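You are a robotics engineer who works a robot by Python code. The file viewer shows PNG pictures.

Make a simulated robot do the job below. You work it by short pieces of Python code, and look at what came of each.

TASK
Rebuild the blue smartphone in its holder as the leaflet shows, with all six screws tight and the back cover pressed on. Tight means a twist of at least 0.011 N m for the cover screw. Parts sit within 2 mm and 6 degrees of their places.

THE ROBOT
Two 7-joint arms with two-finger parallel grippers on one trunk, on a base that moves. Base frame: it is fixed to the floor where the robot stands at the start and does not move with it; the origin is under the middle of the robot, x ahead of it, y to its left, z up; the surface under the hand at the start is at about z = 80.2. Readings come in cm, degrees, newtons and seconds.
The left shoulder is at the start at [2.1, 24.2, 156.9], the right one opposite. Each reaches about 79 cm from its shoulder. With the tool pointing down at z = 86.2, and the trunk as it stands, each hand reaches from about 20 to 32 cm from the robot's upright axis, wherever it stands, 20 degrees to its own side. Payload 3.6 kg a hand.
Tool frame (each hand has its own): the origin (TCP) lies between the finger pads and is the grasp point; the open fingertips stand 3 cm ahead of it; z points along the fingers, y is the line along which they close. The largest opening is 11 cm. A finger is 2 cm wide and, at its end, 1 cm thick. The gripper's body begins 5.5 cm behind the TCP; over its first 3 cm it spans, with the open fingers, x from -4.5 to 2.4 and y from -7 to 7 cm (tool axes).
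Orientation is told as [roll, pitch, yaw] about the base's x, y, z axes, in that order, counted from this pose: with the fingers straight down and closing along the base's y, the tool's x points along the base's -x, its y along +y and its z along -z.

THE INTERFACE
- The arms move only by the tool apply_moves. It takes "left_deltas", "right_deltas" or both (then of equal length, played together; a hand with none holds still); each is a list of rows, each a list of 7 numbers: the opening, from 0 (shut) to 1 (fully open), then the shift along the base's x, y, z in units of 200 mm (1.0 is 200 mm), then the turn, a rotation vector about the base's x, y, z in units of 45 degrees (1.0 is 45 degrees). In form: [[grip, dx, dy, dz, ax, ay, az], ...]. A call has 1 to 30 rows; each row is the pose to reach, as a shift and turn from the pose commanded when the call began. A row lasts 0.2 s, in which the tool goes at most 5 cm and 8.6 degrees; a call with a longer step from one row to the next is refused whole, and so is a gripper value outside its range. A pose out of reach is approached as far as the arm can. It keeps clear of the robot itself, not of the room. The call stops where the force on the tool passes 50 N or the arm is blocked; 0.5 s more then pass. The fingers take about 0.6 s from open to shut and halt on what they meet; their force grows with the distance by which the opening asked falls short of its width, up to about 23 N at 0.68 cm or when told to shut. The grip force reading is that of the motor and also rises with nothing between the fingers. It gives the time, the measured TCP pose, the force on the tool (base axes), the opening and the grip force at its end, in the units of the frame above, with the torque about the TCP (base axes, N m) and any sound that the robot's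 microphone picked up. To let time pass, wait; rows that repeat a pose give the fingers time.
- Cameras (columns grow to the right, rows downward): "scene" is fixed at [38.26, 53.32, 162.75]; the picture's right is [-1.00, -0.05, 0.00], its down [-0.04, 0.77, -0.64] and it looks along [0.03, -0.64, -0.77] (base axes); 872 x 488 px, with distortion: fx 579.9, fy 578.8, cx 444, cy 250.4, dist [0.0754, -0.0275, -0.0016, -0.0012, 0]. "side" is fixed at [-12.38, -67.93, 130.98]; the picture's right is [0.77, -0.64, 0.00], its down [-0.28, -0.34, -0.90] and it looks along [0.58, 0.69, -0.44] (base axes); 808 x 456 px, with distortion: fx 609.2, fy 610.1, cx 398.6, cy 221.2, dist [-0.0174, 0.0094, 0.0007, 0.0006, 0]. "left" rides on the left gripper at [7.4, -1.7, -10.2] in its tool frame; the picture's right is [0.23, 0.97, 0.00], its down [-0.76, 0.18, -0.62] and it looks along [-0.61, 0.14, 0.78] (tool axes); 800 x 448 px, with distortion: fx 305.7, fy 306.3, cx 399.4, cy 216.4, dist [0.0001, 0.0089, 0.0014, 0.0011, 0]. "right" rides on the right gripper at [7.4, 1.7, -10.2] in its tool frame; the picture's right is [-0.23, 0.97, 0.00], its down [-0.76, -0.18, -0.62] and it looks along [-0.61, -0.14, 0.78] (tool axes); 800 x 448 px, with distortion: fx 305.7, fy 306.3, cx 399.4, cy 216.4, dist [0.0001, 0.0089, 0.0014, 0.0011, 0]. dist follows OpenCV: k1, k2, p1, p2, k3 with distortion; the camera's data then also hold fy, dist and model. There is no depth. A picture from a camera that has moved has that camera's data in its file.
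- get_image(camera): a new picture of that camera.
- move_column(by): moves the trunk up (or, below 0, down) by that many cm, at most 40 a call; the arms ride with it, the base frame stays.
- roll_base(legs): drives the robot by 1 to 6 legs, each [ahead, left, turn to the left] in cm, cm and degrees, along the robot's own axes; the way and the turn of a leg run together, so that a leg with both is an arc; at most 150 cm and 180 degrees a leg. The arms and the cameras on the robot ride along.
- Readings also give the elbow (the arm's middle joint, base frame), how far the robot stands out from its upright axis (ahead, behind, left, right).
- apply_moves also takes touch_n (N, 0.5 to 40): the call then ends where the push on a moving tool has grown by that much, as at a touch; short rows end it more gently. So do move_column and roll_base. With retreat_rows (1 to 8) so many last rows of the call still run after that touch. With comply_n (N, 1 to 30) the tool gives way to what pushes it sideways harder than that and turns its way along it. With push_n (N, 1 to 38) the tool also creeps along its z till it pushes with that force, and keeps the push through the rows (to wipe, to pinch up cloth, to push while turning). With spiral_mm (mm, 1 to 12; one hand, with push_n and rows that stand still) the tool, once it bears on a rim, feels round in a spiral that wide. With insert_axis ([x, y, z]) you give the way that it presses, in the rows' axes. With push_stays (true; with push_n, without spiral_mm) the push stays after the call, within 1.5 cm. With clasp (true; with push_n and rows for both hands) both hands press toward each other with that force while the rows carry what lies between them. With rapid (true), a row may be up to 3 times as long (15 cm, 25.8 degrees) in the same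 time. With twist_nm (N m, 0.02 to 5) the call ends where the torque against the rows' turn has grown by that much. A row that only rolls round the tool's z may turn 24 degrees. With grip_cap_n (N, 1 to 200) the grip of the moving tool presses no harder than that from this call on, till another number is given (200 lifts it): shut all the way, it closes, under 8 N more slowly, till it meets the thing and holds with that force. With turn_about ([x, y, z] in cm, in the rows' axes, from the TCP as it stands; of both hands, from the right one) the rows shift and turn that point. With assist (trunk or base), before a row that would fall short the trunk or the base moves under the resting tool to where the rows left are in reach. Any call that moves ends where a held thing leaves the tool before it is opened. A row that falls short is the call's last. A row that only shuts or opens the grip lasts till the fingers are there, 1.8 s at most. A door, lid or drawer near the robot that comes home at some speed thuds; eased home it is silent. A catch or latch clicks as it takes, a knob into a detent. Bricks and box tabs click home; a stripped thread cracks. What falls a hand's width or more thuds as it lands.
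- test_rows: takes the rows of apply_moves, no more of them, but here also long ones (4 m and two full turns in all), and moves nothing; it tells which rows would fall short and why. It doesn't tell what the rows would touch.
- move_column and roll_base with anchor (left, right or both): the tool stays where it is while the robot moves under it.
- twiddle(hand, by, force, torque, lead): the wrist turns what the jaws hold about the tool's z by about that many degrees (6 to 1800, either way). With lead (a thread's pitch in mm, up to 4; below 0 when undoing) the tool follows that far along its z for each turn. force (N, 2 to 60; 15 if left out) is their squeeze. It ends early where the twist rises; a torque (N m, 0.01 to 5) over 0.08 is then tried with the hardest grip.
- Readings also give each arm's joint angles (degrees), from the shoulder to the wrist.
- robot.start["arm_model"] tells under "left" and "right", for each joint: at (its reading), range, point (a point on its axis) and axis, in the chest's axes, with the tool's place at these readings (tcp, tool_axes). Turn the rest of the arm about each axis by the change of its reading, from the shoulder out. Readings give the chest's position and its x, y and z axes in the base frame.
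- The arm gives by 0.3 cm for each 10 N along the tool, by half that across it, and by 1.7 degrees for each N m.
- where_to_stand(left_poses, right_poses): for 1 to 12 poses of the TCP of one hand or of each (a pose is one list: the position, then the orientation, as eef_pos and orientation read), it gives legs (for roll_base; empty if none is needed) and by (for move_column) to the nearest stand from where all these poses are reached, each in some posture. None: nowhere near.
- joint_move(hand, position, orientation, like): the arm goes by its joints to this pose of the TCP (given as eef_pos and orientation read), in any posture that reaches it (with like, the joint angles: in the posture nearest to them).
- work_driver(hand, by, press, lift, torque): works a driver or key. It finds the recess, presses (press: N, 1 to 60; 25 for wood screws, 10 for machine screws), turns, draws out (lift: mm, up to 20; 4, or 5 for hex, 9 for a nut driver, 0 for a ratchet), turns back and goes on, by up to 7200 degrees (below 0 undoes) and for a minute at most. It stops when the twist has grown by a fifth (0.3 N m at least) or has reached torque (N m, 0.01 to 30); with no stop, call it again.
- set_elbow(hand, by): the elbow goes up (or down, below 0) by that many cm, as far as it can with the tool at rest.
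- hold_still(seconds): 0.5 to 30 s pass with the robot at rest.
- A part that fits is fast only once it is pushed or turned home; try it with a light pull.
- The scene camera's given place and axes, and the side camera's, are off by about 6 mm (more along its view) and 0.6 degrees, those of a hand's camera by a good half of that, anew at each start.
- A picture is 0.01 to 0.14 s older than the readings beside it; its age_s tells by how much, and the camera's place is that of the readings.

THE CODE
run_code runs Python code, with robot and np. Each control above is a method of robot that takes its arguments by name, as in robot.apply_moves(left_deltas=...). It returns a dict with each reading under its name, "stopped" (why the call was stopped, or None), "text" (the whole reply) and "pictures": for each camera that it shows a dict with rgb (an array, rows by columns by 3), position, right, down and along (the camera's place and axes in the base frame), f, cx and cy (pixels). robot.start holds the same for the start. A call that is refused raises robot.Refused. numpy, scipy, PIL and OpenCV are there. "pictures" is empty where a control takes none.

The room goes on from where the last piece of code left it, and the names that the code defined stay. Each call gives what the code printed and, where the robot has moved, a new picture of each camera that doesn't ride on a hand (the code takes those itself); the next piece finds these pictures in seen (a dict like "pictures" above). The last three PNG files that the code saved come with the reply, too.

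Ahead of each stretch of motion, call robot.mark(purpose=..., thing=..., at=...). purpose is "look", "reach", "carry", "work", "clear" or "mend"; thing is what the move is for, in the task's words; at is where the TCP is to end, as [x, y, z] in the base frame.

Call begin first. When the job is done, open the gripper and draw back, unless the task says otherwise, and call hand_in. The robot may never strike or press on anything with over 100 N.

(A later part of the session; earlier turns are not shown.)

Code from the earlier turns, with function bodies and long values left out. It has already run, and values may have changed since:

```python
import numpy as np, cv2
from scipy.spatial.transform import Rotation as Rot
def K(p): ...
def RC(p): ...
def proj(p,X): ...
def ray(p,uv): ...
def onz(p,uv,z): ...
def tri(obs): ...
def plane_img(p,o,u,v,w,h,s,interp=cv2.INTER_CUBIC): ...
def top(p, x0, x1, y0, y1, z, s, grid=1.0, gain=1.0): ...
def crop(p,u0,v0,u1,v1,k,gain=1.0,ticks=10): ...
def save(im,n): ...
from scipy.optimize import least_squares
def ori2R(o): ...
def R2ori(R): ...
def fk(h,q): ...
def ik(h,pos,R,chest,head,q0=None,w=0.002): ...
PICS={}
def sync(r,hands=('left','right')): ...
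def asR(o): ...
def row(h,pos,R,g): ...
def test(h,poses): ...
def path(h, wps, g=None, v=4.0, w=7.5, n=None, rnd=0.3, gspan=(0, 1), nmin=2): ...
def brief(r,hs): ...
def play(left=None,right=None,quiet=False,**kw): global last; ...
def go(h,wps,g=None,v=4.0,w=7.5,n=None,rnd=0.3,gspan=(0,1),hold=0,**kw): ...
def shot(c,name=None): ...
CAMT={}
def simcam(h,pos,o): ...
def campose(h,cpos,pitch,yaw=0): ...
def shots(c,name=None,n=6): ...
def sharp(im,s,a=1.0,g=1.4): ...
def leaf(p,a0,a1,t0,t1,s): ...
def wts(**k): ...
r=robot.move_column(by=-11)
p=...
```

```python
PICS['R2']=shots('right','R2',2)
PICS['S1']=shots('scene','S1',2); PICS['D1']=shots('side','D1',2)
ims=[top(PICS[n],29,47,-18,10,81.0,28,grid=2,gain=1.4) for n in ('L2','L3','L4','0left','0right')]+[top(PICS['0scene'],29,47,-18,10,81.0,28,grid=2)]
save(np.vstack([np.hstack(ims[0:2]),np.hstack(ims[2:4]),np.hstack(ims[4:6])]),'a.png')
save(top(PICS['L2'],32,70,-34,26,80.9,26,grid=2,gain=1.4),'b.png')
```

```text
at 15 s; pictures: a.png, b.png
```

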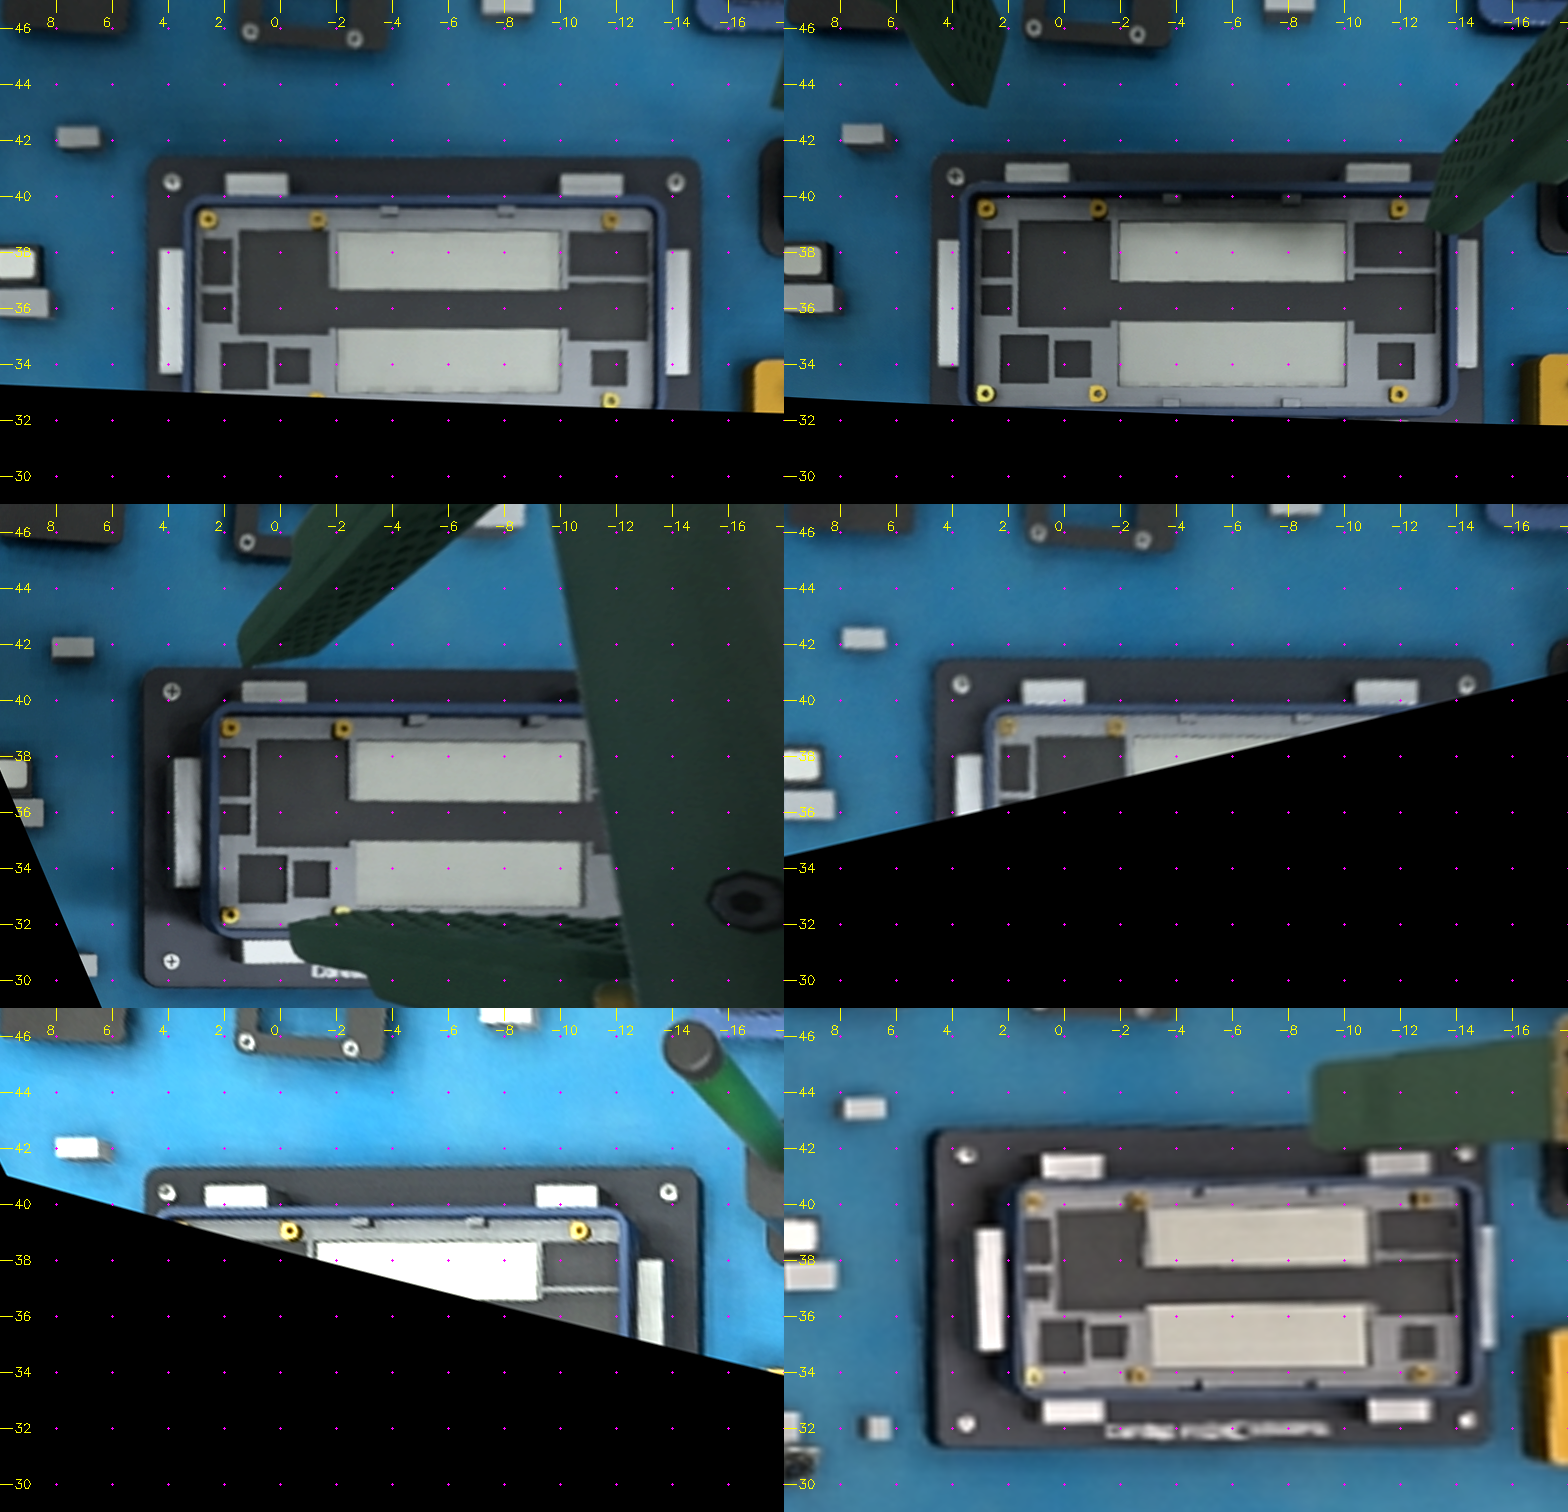

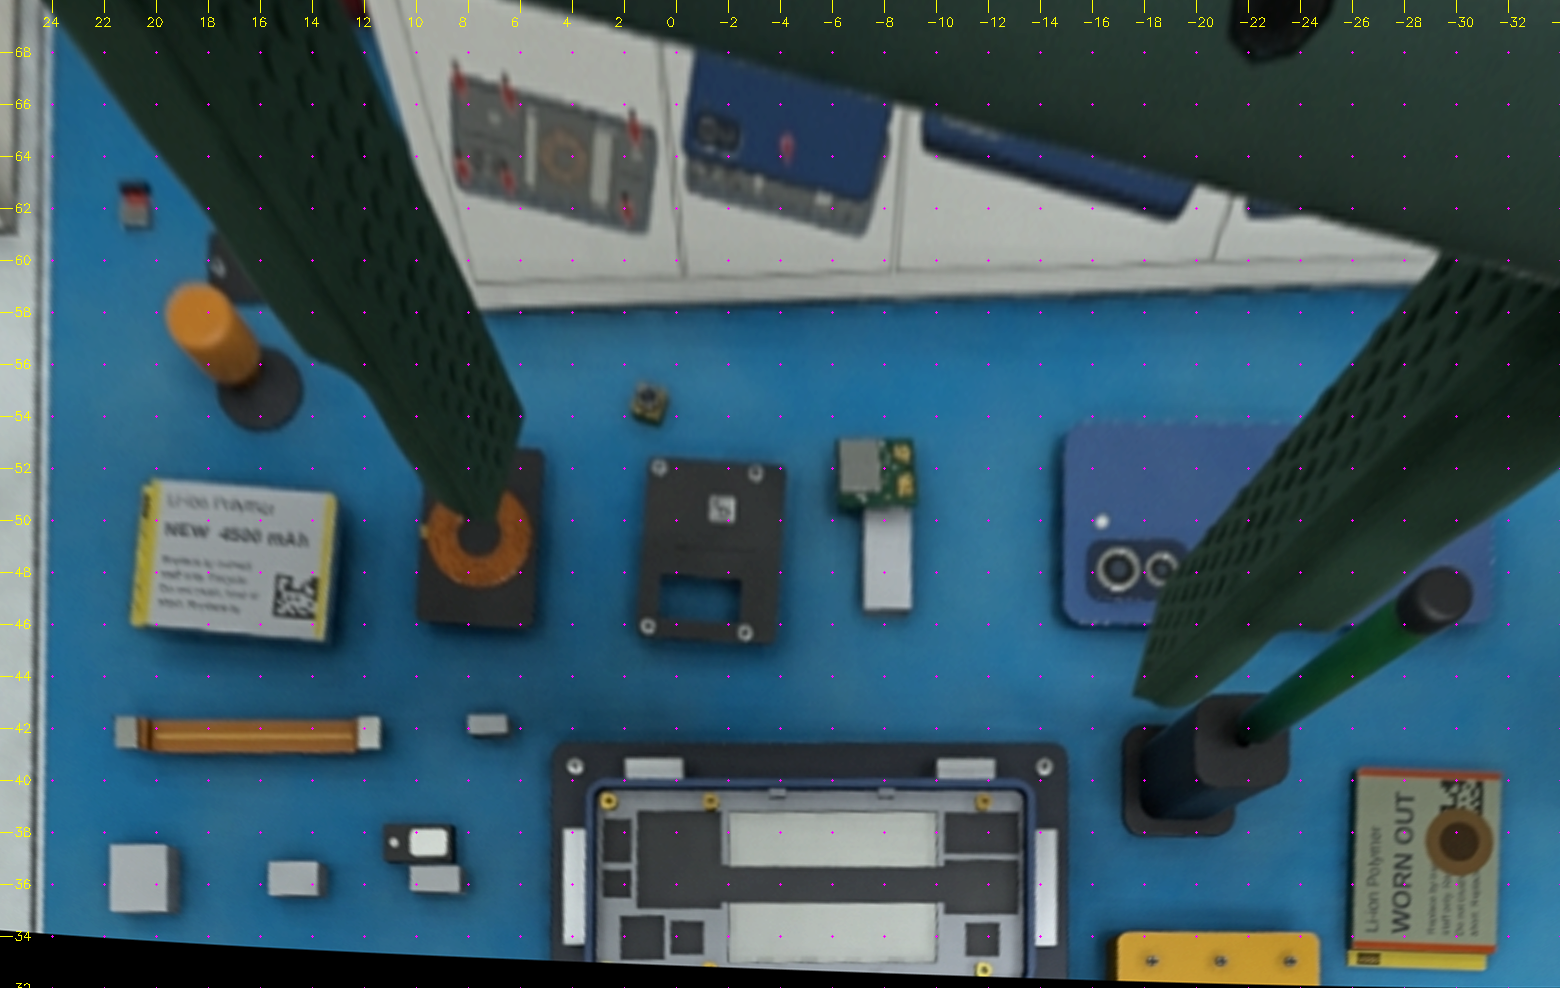

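```python
a=[crop(PICS['L3'],235,115,295,185,8,gain=2.2),crop(PICS['L4'],285,125,345,195,8,gain=2.2),crop(PICS['L5'],330,135,390,205,8,gain=2.2)]
b=[crop(PICS['Leaf1'],480,165,540,235,8,gain=1.5),crop(PICS['L4'],440,160,500,230,8,gain=2.2),crop(PICS['L5'],400,150,460,220,8,gain=2.2)]
save(np.vstack([np.hstack(a),np.hstack(b)]),'a.png')
def toolcam(h,t=None,C=None):
    p=dict(PICS['0'+h]); 
    if t is None: t=np.array([7.4,-1.7 if h=='left' else 1.7,-10.2]); C=CAMT[h][1]
    p.update(position=np.array(t),right=C[0],down=C[1],along=C[2]); return p
tc=toolcam('left')
for g in (10.98,6.61,2.37):
    print(g,[np.round(proj(tc,[x,s*g/2,3]),1).tolist() for s in(-1,1) for x in (1,-1)])
save(crop(PICS['Leaf1'],80,110,320,280,6,gain=1.6,ticks=20),'b.png')
```

```text
10.98 [[284.1, 126.3], [284.1, 165.0], [510.4, 174.7], [493.7, 206.2]]
6.61 [[333.1, 136.8], [329.2, 173.8], [469.1, 165.9], [455.2, 198.6]]
2.37 [[378.6, 146.5], [371.2, 182.1], [427.3, 156.9], [416.4, 190.9]]
at 15 s; pictures: a.png, b.png
```

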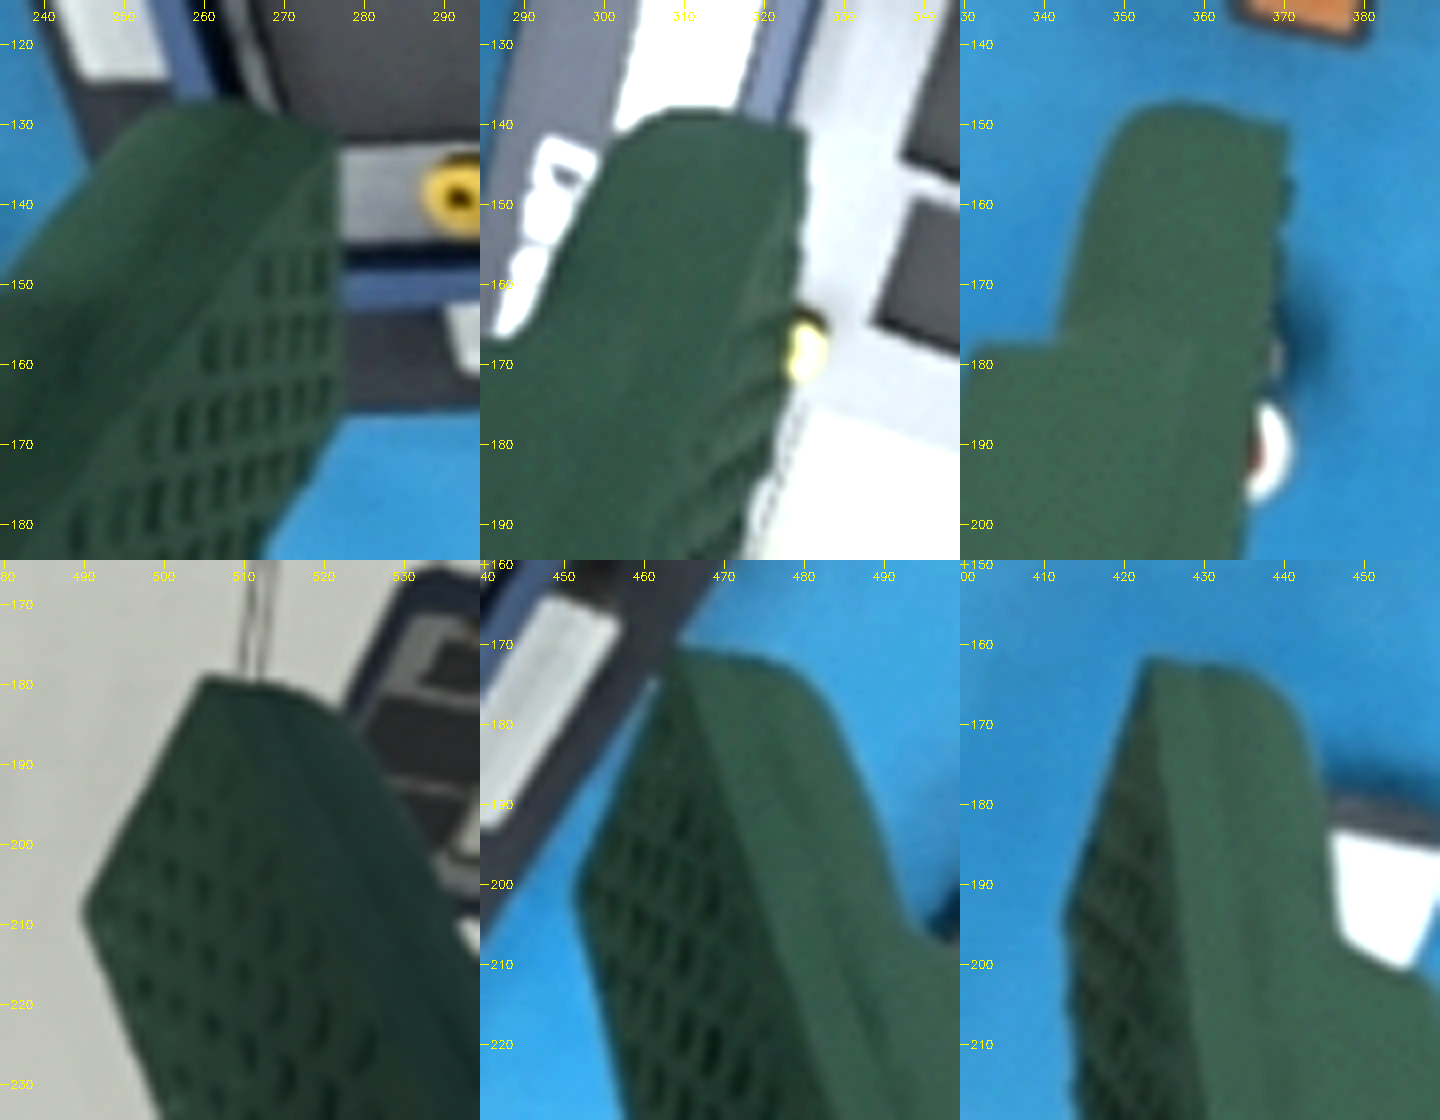

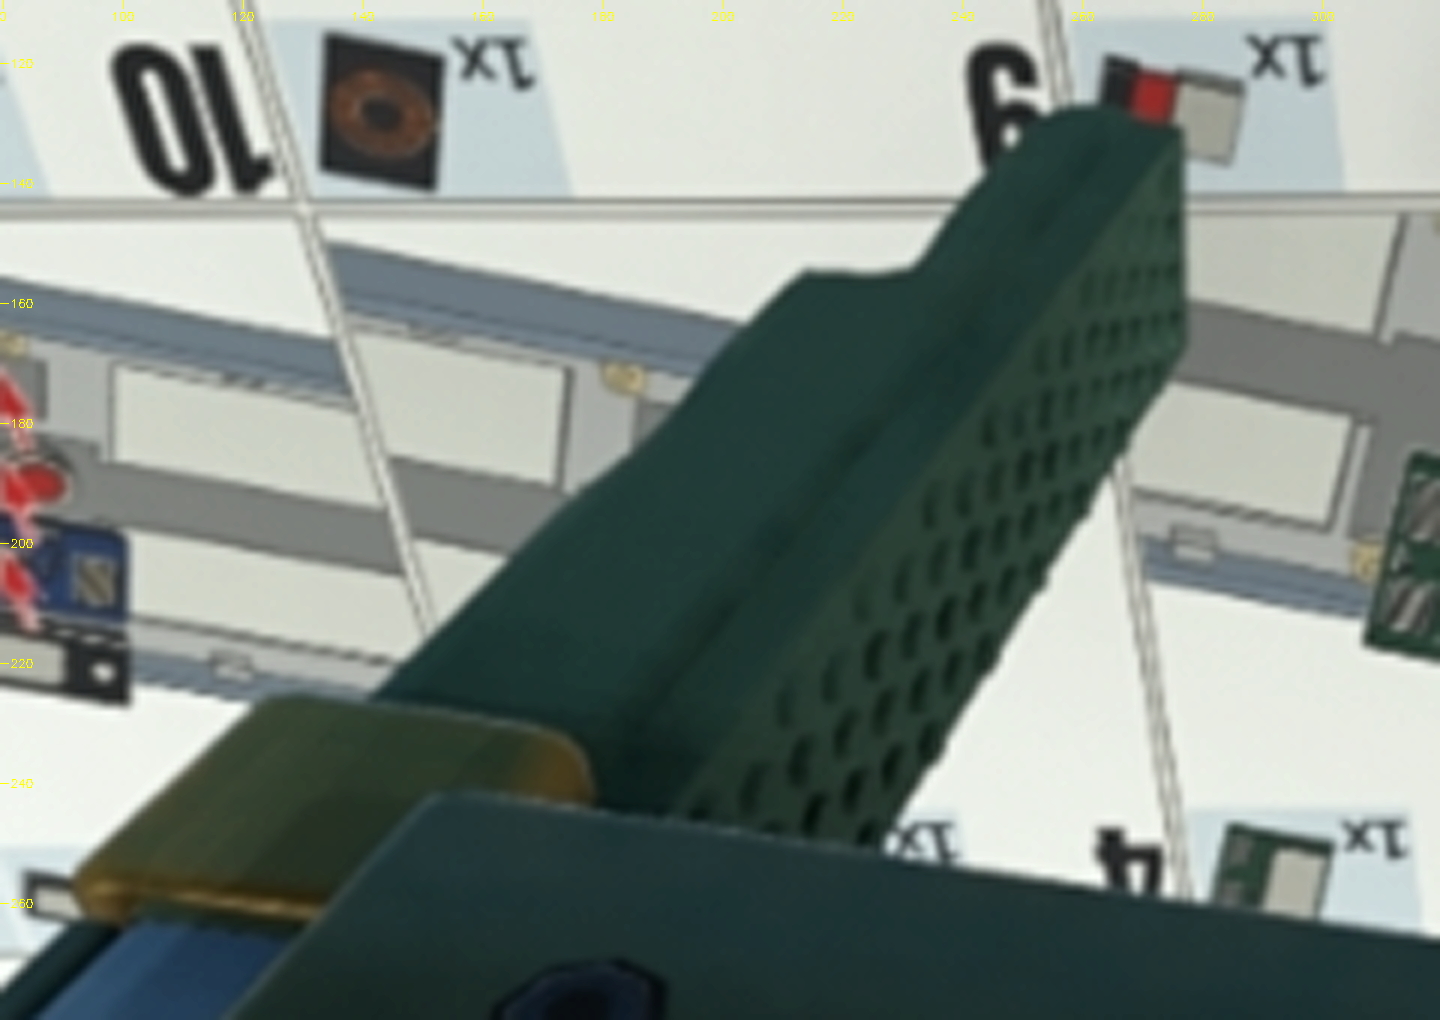

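```python
lib4=r'''
from scipy.sparse import lil_matrix
MOUNT={k:np.zeros(6) for k in ('left','right','scene','side')}; DPIC={}
def kind(n):
    p=PICS[n]
    if p['rgb'].shape[1]==872: return 'scene'
    if p['rgb'].shape[1]==808: return 'side'
    return p.get('hand') or ('right' if (n[0]=='R' or n=='0right') else 'left')
def adj(p,d):
    # d: shift (cm, camera axes) and turn (deg, camera axes)
    M=Rot.from_matrix(RC(p)).as_matrix() if 'M' not in p else p['M']
    q=dict(p); q['position']=p['position']+M.T@d[:3]; M2=Rot.from_rotvec(np.radians(d[3:])).as_matrix().T@M
    q.update(right=M2[0],down=M2[1],along=M2[2],M=M2); return q
def cam(n): return adj(PICS[n],MOUNT[kind(n)]+DPIC.get(n,0))
def fingermask(p):
    f=p['rgb'].astype(int); m=(f[...,1]>f[...,0]+8)&(f[...,1]>f[...,2]-3)&(f[...,1]<130)
    return m
def patch(p,X,r,s=30):
    return plane_img(p,[X[0]+r,X[1]+r,X[2]],[0,-1,0],[-1,0,0],2*r+1e-6,2*r+1e-6,s).astype(np.float32)
def pxcm(p,X):
    a=proj(p,[X,X+np.array([.1,0,0]),X+np.array([0,.1,0])]); return np.sqrt(abs(np.linalg.det(a[1:]-a[0])))*10
def match(ref,p,X,r,win,s=30):
    uv=proj(p,X); H,W=p['rgb'].shape[:2]; k=pxcm(p,X); m=r*k*.9
    if not(m<uv[0]<W-m and m<uv[1]<H-m): return None
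    win=round(win*s)/s; r=round(r*s)/s
    A=patch(ref,X,r+.3,s); B=patch(p,X,r+win,s)
    sa,sb=s/pxcm(ref,X)*.8,s/k*.8
    if sb>sa*1.05: A=cv2.GaussianBlur(A,(0,0),np.sqrt(sb*sb-sa*sa))
    elif sa>sb*1.05: B=cv2.GaussianBlur(B,(0,0),np.sqrt(sa*sa-sb*sb))
    e=int(round(.3*s)); A=A[e:-e,e:-e]
    c=cv2.matchTemplate(B,A,cv2.TM_CCOEFF_NORMED); i,j=np.unravel_index(c.argmax(),c.shape)
    if i in(0,c.shape[0]-1) or j in(0,c.shape[1]-1): return None
    di=.5*(c[i-1,j]-c[i+1,j])/(c[i-1,j]-2*c[i,j]+c[i+1,j]); dj=.5*(c[i,j-1]-c[i,j+1])/(c[i,j-1]-2*c[i,j]+c[i,j+1])
    Y=X+np.array([-(i+di-(c.shape[0]-1)/2)/s,-(j+dj-(c.shape[1]-1)/2)/s,0])
    return proj(p,Y),c[i,j]
FEAT={}
def addfeat(name,ref,xy,z,r,zv=None):
    c=cam(ref); uv=proj(c,[xy[0],xy[1],z if zv is None else zv]); FEAT[name]=dict(ref=ref,uv=uv,X=onz(c,uv,z),r=r)
def collect(names,win,th=.85,feats=None):
    obs=[]
    for fn,f in FEAT.items():
        if feats is not None and fn not in feats: continue
        ref=cam(f['ref']); X=onz(ref,f['uv'],f['X'][2]); o=[(f['ref'],fn,f['uv'])]
        for n in names:
            if n==f['ref']: continue
            m=match(ref,cam(n),X,f['r'],win if np.isscalar(win) else win[kind(n)])
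            if m and m[1]>th: o.append((n,fn,m[0]))
        if len(o)>1: obs+=o
    return obs
'''
open('lib4.py','w').write(lib4); exec(lib4)
# features (picked in the top views)
for nm,xy,z,r in [('hs1',(40.5,3.85),80.8,.45),('hs2',(40.5,-14.15),80.8,.45),('tp1',(45.95,1.1),81.0,.4),('tp2',(45.65,-2.65),81.0,.4),('tp3',(52.0,.65),81.0,.4),('tp4',(51.8,-3.05),81.0,.4),
   ('tpq',(50.4,-1.75),81.0,.8),('flash',(49.95,-16.35),81.0,.5),('lens',(48.1,-17.0),81.1,.9),('bq',(47.1,14.6),81.2,1.0),('bt',(49.3,17),81.2,1.2),('ped1',(42.15,7.25),80.8,.9),('ped2',(36.2,14.7),80.8,1.2),('ped3',(36.2,20.7),80.8,1.5),
   ('spk',(37.6,9.6),80.6,.8),('coil',(49.0,7.6),81.0,1.0),('worn',(37.6,-30.1),80.7,1.4),('ys1',(33.1,-18.3),81.5,.45),('ys2',(33.1,-20.95),81.5,.45),('ys3',(33.1,-23.6),81.5,.45),('fx1',(41.85,11.8),81.1,.6),('fx2',(41.85,21.1),81.1,.6)]:
    addfeat(nm,'L2',xy,z,r,80.9)
for nm,xy,z,r in [('b1',(39.55,2.78),82.4,.25),('b2',(39.55,-1.22),82.4,.25),('b3',(39.55,-11.95),82.4,.25),('b4',(32.98,2.82),82.4,.25),('b5',(32.98,-1.2),82.4,.25),('b6',(32.95,-11.95),82.4,.25),
   ('pk1',(34.2,1.4),82.2,1.0),('pk2',(34.2,-.3),82.2,.8),('pk3',(34.1,-11.85),82.2,.8),('pk4',(37.0,1.8),82.2,.6),('pk5',(37.4,-10.6),82.2,.6),('pk6',(36.3,-2),82.2,1.0)]:
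    addfeat(nm,'L3',xy,z,r,81.0)
addfeat('hs3','L4',(30.7,3.9),80.8,.45,81.0)
for nm,uv,z,r in [('ped4',(389.5,48),80.8,.75),('fc',(373.5,131.5),81.2,.4)]:
    FEAT[nm]=dict(ref='L5',uv=np.array(uv),X=onz(cam('L5'),uv,z),r=r)
NAMES=['0left','L1','L2','L3','L4','L5','0right','R1','R2','0scene','0side']
MOUNT['scene'][:3]=RC(PICS['0scene'])@np.array([-1.3,0.3,0])
obs=collect(NAMES,dict(left=.7,right=.7,scene=1.,side=1.),.8)
from collections import Counter
print(Counter(o[0] for o in obs)); print(Counter(o[1] for o in obs))
```

```text
Counter({'L2': 31, 'L3': 29, '0scene': 29, '0left': 18, '0side': 13, 'L4': 12, '0right': 12, 'L1': 10, 'L5': 8, 'R1': 3, 'R2': 1})
Counter({'tp1': 7, 'tp3': 7, 'tp4': 7, 'tpq': 7, 'flash': 7, 'coil': 7, 'hs1': 6, 'tp2': 6, 'lens': 6, 'bq': 6, 'bt': 6, 'ped1': 6, 'worn': 6, 'fx1': 5, 'fx2': 5, 'pk1': 5, 'pk2': 5, 'pk4': 5, 'pk5': 5, 'pk6': 5, 'hs2': 4, 'ped2': 4, 'ped3': 4, 'spk': 4, 'ys1': 4, 'pk3': 4, 'ys2': 3, 'ys3': 3, 'b3': 3, 'b1': 2, 'b2': 2, 'b4': 2, 'b6': 2, 'hs3': 2, 'ped4': 2, 'fc': 2})
at 15 s; pictures: none, as the robot has not moved
```

```python
lib5=r'''
TNOM={'left':np.array([7.4,-1.65,-10.15]),'right':np.array([7.4,1.65,-10.15])}
CNOM={'left':Rot.from_matrix(np.array([[.2284,.9736,0],[-.7615,.1786,-.6230],[-.6066,.1423,.7822]])).as_matrix(),
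      'right':Rot.from_matrix(np.array([[-.2284,.9736,0],[-.7615,-.1786,-.6230],[-.6066,-.1423,.7822]])).as_matrix()}
def tcam(h,m=None):
    p=toolcam(h,TNOM[h],CNOM[h]); p.pop('M',None); return adj(p,MOUNT[h] if m is None else m)
def tcp_of(n):
    # tool pose that the picture's camera data imply (with this picture's own correction)
    h=kind(n); c=cam(n); t=tcam(h); R=RC(c).T@RC(t); return c['position']-R@t['position'],R
FING={'left':[], 'right':[]}; FP=np.array([.95,.03,3.0])
def BA(obs,sp=.05,sr=.1,verbose=True):
    global FP
    ns=sorted({o[0] for o in obs if kind(o[0]) in('left','right')}); fs=sorted({o[1] for o in obs}); ks=list(MOUNT)
    ia={k:6*i for i,k in enumerate(ks)}; ib={n:27+6*i for i,n in enumerate(ns)}; o3=27+6*len(ns); ic={f:o3+3*i for i,f in enumerate(fs)}
    x0=np.r_[np.concatenate([MOUNT[k] for k in ks]),FP,np.concatenate([DPIC.get(n,np.zeros(6)) for n in ns]),np.concatenate([FEAT[f]['X'] for f in fs])]
    by={}
    for n,f,uv in obs: by.setdefault(n,[]).append((f,uv))
    for n in by: PICS[n]['M']=Rot.from_matrix(RC(PICS[n])).as_matrix()
    def res(x,split=False):
        out=[]; d={}
        for n,l in by.items():
            c=adj(PICS[n],x[ia[kind(n)]:ia[kind(n)]+6]+(x[ib[n]:ib[n]+6] if n in ib else 0))
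            e=proj(c,np.array([x[ic[f]:ic[f]+3] for f,_ in l]))-np.array([u for _,u in l]); d[n]=e
            a=np.linalg.norm(e,axis=1,keepdims=True)/.3; out.append((e/.3*np.sqrt(np.log1p(a*a/2)*2/(a*a+1e-9))).ravel())
        for h in FING:
            if FING[h]:
                F=np.array(FING[h]); X=np.c_[F[:,1]*x[24],F[:,2]*(F[:,0]/2+x[25]),np.full(len(F),x[26])]
                e=proj(tcam(h,x[ia[h]:ia[h]+6]),X)-F[:,3:5]; d['f'+h]=e; out.append(e.ravel()/.4)
        out.append((x[24:27]-[.95,.03,3.0])/[.1,.08,.03])
        for k in ks: out.append(x[ia[k]:ia[k]+6]/([.3]*3+[.35]*3 if k in FING else [.7]*3+[.6]*3))
        for n in ns: out.append(x[ib[n]:ib[n]+6]/([sp]*3+[sr]*3))
        return d if split else np.concatenate(out)
    s=least_squares(res,x0,max_nfev=30); x=s.x
    for k in ks: MOUNT[k]=x[ia[k]:ia[k]+6]
    FP=x[24:27]
    for n in ns: DPIC[n]=x[ib[n]:ib[n]+6]
    for f in fs: FEAT[f]['X']=x[ic[f]:ic[f]+3]
    d=res(x,True)
    if verbose:
        print('cost',round(s.cost,1),'n',len(obs),'FP',FP.round(3))
        for k in ks: print(k,MOUNT[k].round(3))
        for n,e in d.items(): print(n,len(e),'med',np.median(np.linalg.norm(e,axis=1)).round(2),'max',np.linalg.norm(e,axis=1).max().round(2),DPIC.get(n,np.zeros(0)).round(3))
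    return s
'''
open('lib5.py','w').write(lib5); exec(lib5)
FING['left']=[(10.98,1,-1,276.7,130.8),(10.98,-1,-1,277.3,167.5),(10.98,1,1,505,178.7),(10.98,-1,1,489.5,208.3),(6.61,1,-1,325.3,140.6),(6.61,1,1,463.7,170.2),(6.61,-1,1,451.4,201),(2.37,1,-1,370.7,150.2),(2.37,1,1,422.7,161.5),(2.37,-1,1,412.2,194)]
import time; t=time.time()
s=BA(obs,verbose=False)
obs=collect(NAMES,.4,.85); s=BA(obs,verbose=False)
obs=collect(NAMES,.25,.85); s=BA(obs)
for f in FEAT: print(f,FEAT[f]['X'].round(2),sum(o[1]==f for o in obs))
print(time.time()-t)
```

```text
cost 34.9 n 164 FP [0.968 0.088 3.001]
left [ 0.19  -0.194 -0.182 -0.291  0.225  0.093]
right [-0.215  0.198  0.021  0.061  0.145  0.226]
scene [ 0.637  0.454 -0.859 -0.001  0.385  0.109]
side [-0.084  0.21   0.145 -0.124  0.254  0.367]
L2 30 med 0.06 max 0.24 [-0.019  0.02  -0.01  -0.068 -0.039 -0.039]
0left 17 med 0.09 max 0.17 [ 0.035  0.021  0.004 -0.064  0.086  0.039]
L3 27 med 0.07 max 0.2 [-0.043 -0.038 -0.066  0.047 -0.009 -0.001]
L4 12 med 0.11 max 0.18 [ 0.009 -0.014  0.06   0.003 -0.017 -0.086]
0right 11 med 0.07 max 0.29 [-0.008 -0.034 -0.024  0.101  0.063 -0.069]
0scene 24 med 0.15 max 0.39 []
0side 22 med 0.11 max 1.01 []
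L1 10 med 0.09 max 0.23 [ 0.075 -0.044  0.002  0.086  0.112  0.043]
R1 3 med 0.06 max 0.08 [ 0.006  0.044  0.024 -0.101 -0.046  0.094]
L5 7 med 0.08 max 0.37 [ 0.065  0.043  0.005 -0.03   0.042  0.046]
R2 1 med 0.01 max 0.01 [-0.004 -0.005  0.001  0.005 -0.005 -0.006]
fleft 10 med 0.28 max 0.46 []
hs1 [40.43  4.11 81.06] 6
hs2 [ 40.46 -13.86  81.01] 4
tp1 [45.96  1.4  80.92] 8
tp2 [45.67 -2.35 80.9 ] 7
tp3 [52.07  0.98 80.9 ] 8
tp4 [51.87 -2.75 80.89] 5
tpq [50.44 -1.44 80.92] 8
flash [ 49.95 -16.08  80.95] 7
lens [ 48.02 -16.68  81.08] 6
bq [46.91 14.75 81.31] 6
bt [49.09 17.15 81.32] 7
ped1 [42.16  7.62 80.82] 7
ped2 [36.15 15.09 80.84] 5
ped3 [36.15 21.16 80.83] 5
spk [37.62 10.09 80.58] 4
coil [49.03  7.96 80.95] 8
worn [ 37.65 -30.12  80.56] 6
ys1 [ 33.03 -17.8   81.43] 2
ys2 [ 33.02 -20.37  81.48] 2
ys3 [ 33.02 -22.97  81.47] 3
fx1 [41.69 11.96 81.28] 5
fx2 [41.67 21.2  81.28] 5
b1 [38.79  2.59 82.23] 2
b2 [38.75 -1.2  82.32] 2
b3 [ 38.73 -11.22  82.38] 0
b4 [33.51  1.42 82.06] 0
b5 [32.84 -1.45 82.4 ] 0
b6 [ 32.58 -11.22  82.34] 2
pk1 [33.78  1.33 82.06] 5
pk2 [33.78 -0.29 82.06] 5
pk3 [ 33.69 -11.23  82.06] 4
pk4 [36.44  1.71 82.07] 5
pk5 [ 36.78 -10.01  82.2 ] 4
pk6 [35.8  -1.9  82.01] 5
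hs3 [30.9   4.16 81.08] 3
ped4 [30.71 22.67 80.87] 3
fc [30.7  18.74 81.51] 0
42.123817920684814
at 15 s; pictures: none, as the robot has not moved
```

```python
import copy
keep=copy.deepcopy((MOUNT,DPIC,FEAT,FP))
s=BA(obs,sp=.004,sr=.008)
MOUNT,DPIC,FEAT,FP=copy.deepcopy(keep)
for n in ('L1','L2','L3','L4','L5'):
    p,R=tcp_of(n); D=DPIC.pop(n); p2,R2=tcp_of(n); DPIC[n]=D
    print(n,'BA',p.round(2),R2ori(R).round(2),'| cam',p2.round(2),R2ori(R2).round(2),'| read',PICS[n]['eef'],'| cmd',PICS[n]['cmd'][0])
```

```text
cost 137.9 n 164 FP [0.982 0.118 3.002]
left [ 0.143 -0.297 -0.316 -0.722  0.414  0.2  ]
right [-0.122  0.249 -0.03   0.212  0.266  0.205]
scene [ 0.95   0.047 -0.907 -0.214  0.205  0.263]
side [-0.321  0.462  0.191  0.132  0.359  0.261]
L2 30 med 0.28 max 0.72 [-0.006  0.005  0.005 -0.014 -0.015 -0.005]
0left 17 med 0.29 max 0.61 [ 0.003 -0.002 -0.001  0.006  0.01   0.004]
L3 27 med 0.11 max 0.62 [ 0.002 -0.004 -0.004  0.007  0.003  0.002]
L4 12 med 0.26 max 0.61 [ 0.002 -0.     0.001  0.001  0.002 -0.001]
0right 11 med 0.26 max 0.44 [-0.    -0.001 -0.     0.001  0.001 -0.001]
0scene 24 med 0.16 max 1.07 []
0side 22 med 0.16 max 1.1 []
L1 10 med 2.38 max 2.69 [ 0.001 -0.001 -0.001  0.002  0.003  0.001]
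R1 3 med 3.28 max 3.46 [-0.     0.     0.    -0.001 -0.001  0.   ]
L5 7 med 1.92 max 3.72 [ 0.001  0.001 -0.001 -0.002  0.003  0.001]
R2 1 med 0.08 max 0.08 [ 0.  0.  0. -0.  0.  0.]
fleft 10 med 0.51 max 0.83 []
L1 BA [ 48.73  -6.59 102.19] [  0.05   0.11 -12.17] | cam [ 48.78  -6.69 102.23] [ -0.04   0.   -12.21] | read (array([ 48.58,  -6.54, 102.21]), array([ -0.1,   0. , -12.2])) | cmd [ 48.58  -6.54 102.21]
L2 BA [ 38.58  -4.91 100.87] [  0.12  -0.09 -15.2 ] | cam [ 38.56  -4.88 100.84] [ 1.500e-01 -1.000e-02 -1.521e+01] | read (array([ 38.58,  -4.98, 100.85]), array([  0.1,   0. , -15.1])) | cmd [ 38.5  -5.  101. ]
L3 BA [38.61 -4.94 90.02] [  0.11   0.04 -15.19] | cam [38.69 -4.89 89.99] [ 1.300e-01 -1.000e-02 -1.518e+01] | read (array([38.69, -5.04, 90.03]), array([  0.1,   0. , -15.1])) | cmd [38.69 -5.04 90.03]
L4 BA [35.97  2.17 88.91] [-5.000e-02  1.000e-01 -7.992e+01] | cam [35.95  2.19 88.97] [ 1.000e-02  1.100e-01 -7.998e+01] | read (array([35.95,  2.13, 88.99]), array([  0. ,   0. , -79.8])) | cmd [36.  2. 89.]
L5 BA [31.96 17.86 86.86] [  0.17  -0.25 -89.93] | cam [31.88 17.88 86.83] [  0.1   -0.24 -89.92] | read (array([31.96, 17.85, 86.89]), array([  0.2,  -0.2, -89.9])) | cmd [32.  17.6 87. ]
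at 15 s; pictures: none, as the robot has not moved
```

```python
ims=[top(cam(n),31.2,40.2,-4,4.4,82.06,90,grid=1,gain=1.5) for n in ('L3','L4')]
save(np.hstack(ims),'a.png')
ims=[top(cam(n),31.2,40.2,-14.4,-6,82.06,90,grid=1,gain=1.5) for n in ('L3','L2')]
save(np.hstack(ims),'b.png')
save(crop(PICS['L3'],435,0,565,150,9,gain=1.7),'c.png')
```

```text
at 15 s; pictures: a.png, b.png, c.png
```

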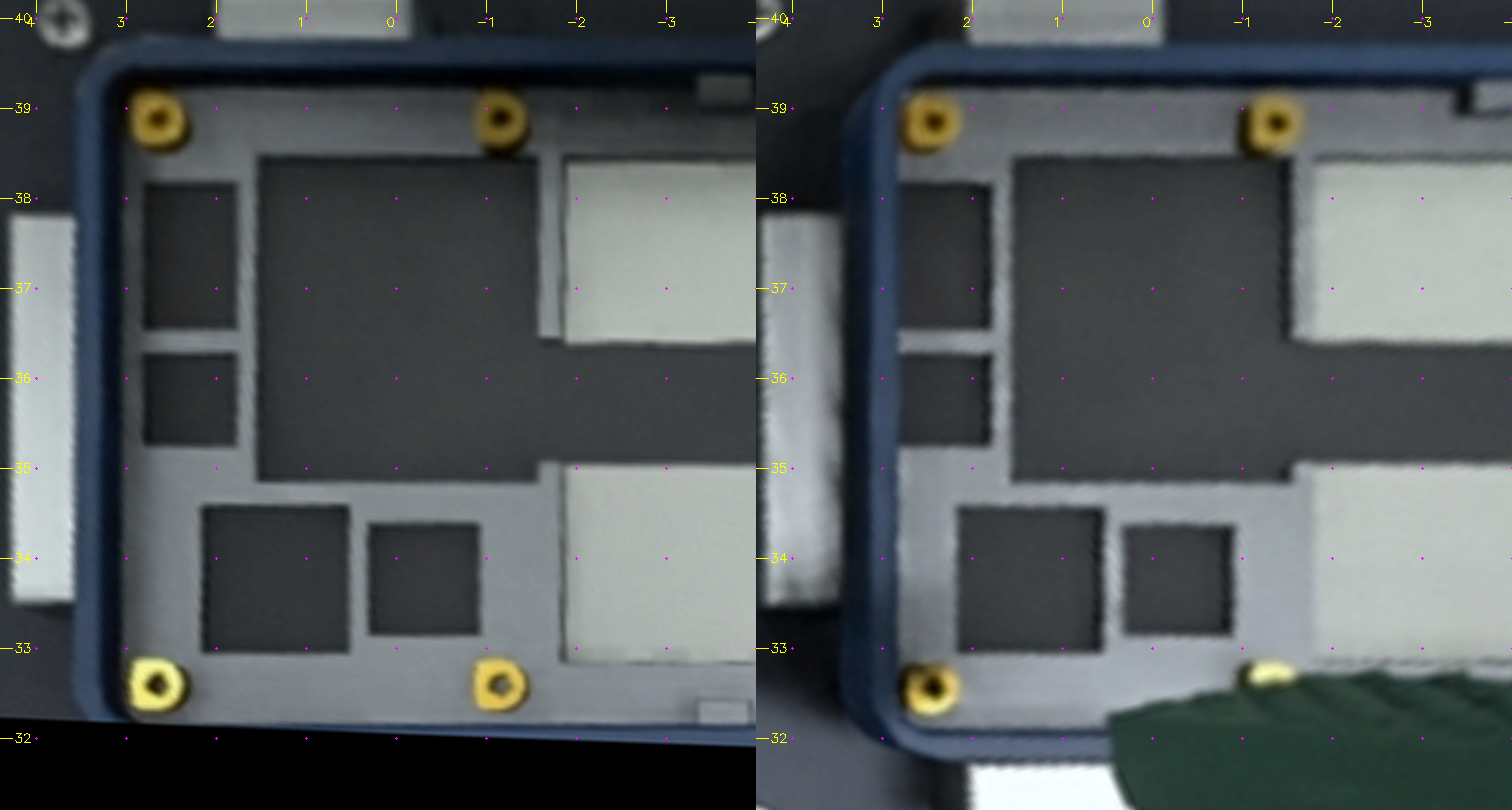

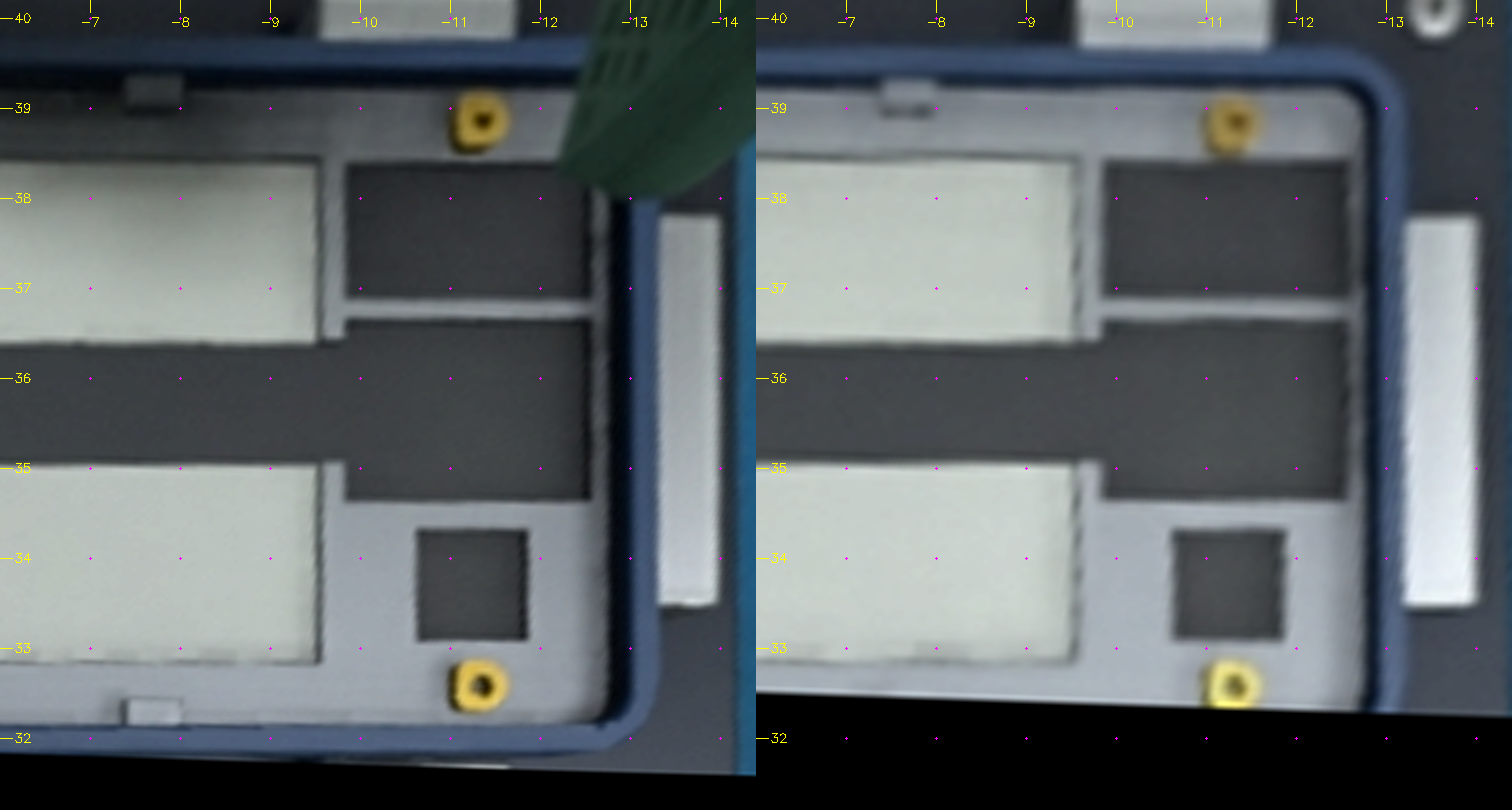

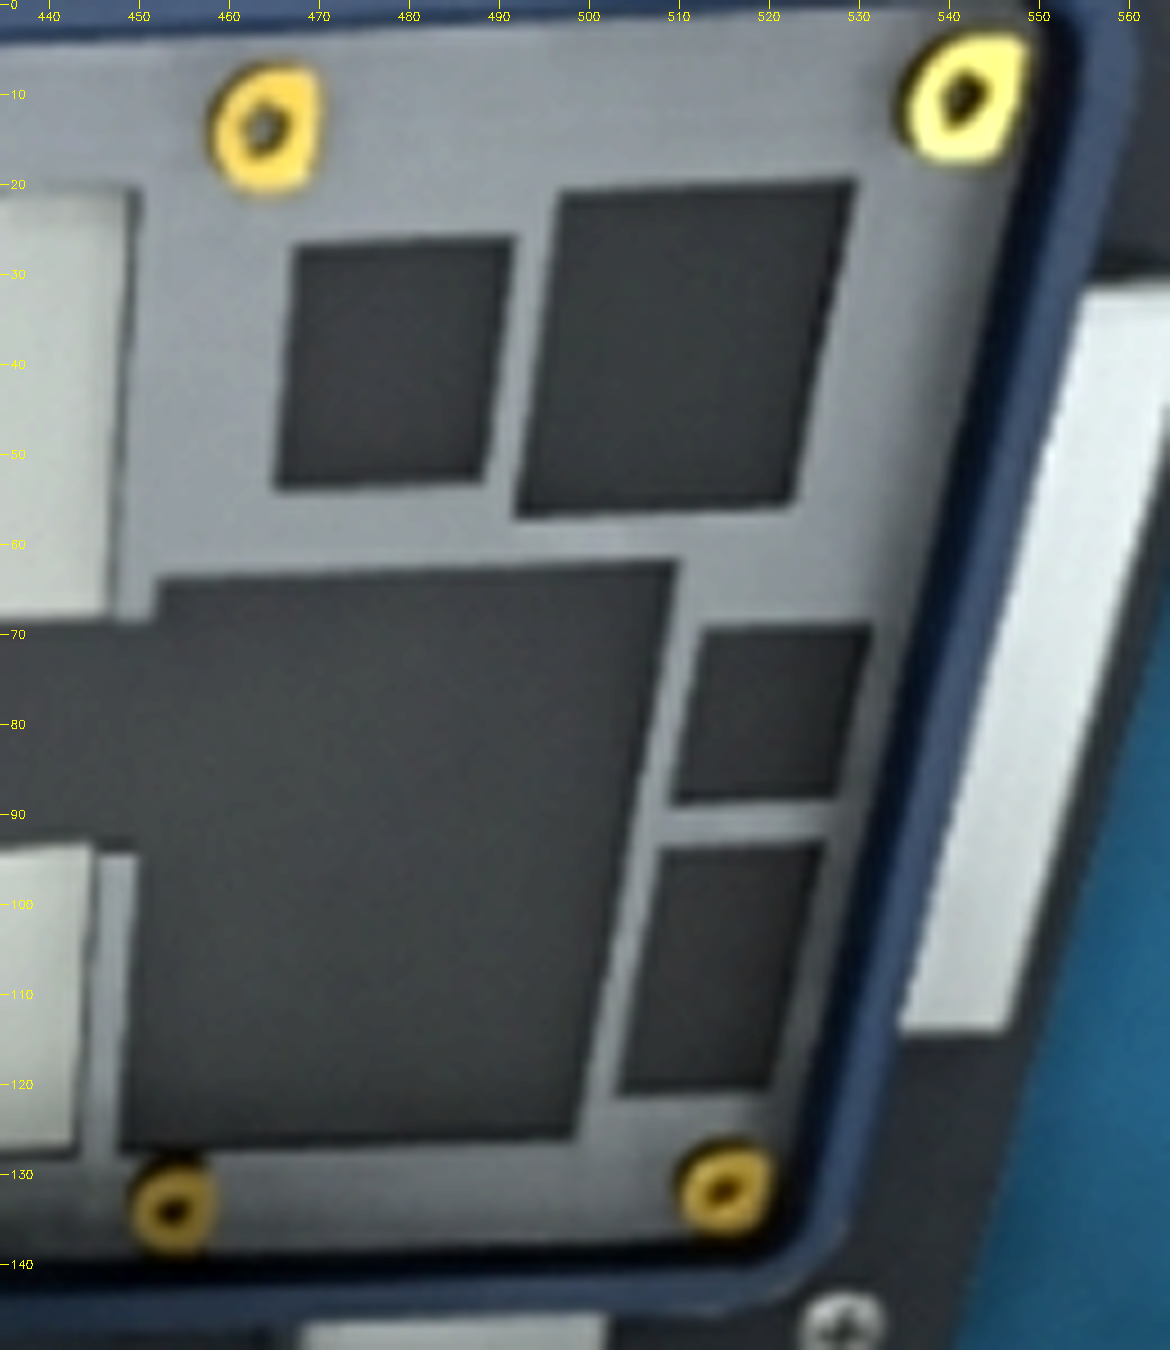

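```python
def views(names,X,r,s=None,gain=None,grid=.5,cols=3,size=500):
    ims=[]
    for n in names:
        c=cam(n); g=gain or (1.5 if kind(n)=='left' else 1.0)
        im=top(c,X[0]-r,X[0]+r+1e-6,X[1]-r,X[1]+r+1e-6,X[2],size/2/r,grid=grid,gain=g)[:size,:size].copy(); cv2.putText(im,n,(size-90,size-10),0,.6,(255,255,255),2); ims.append(im)
    while len(ims)%cols and len(ims)>cols: ims.append(ims[0]*0)
    return np.vstack([np.hstack(ims[i:i+cols]) for i in range(0,len(ims),cols)])
save(views(['L5','0scene','0side'],(30.7,18.75,81.25),1.25),'a.png')
print(tri([(cam('L5'),(373.5,131.3)),(cam('0scene'),(499.4,419.7)),(cam('0side'),(266,237.2))]))
save(crop(PICS['L5'],355,110,395,148,22,gain=1.8,ticks=5),'b.png')
```

```text
(array([30.67304247, 18.65700451, 81.30628677]), [array([-0.51, -0.35]), array([0.04, 0.03]), array([ 0.22, -0.07])])
at 15 s; pictures: a.png, b.png
```

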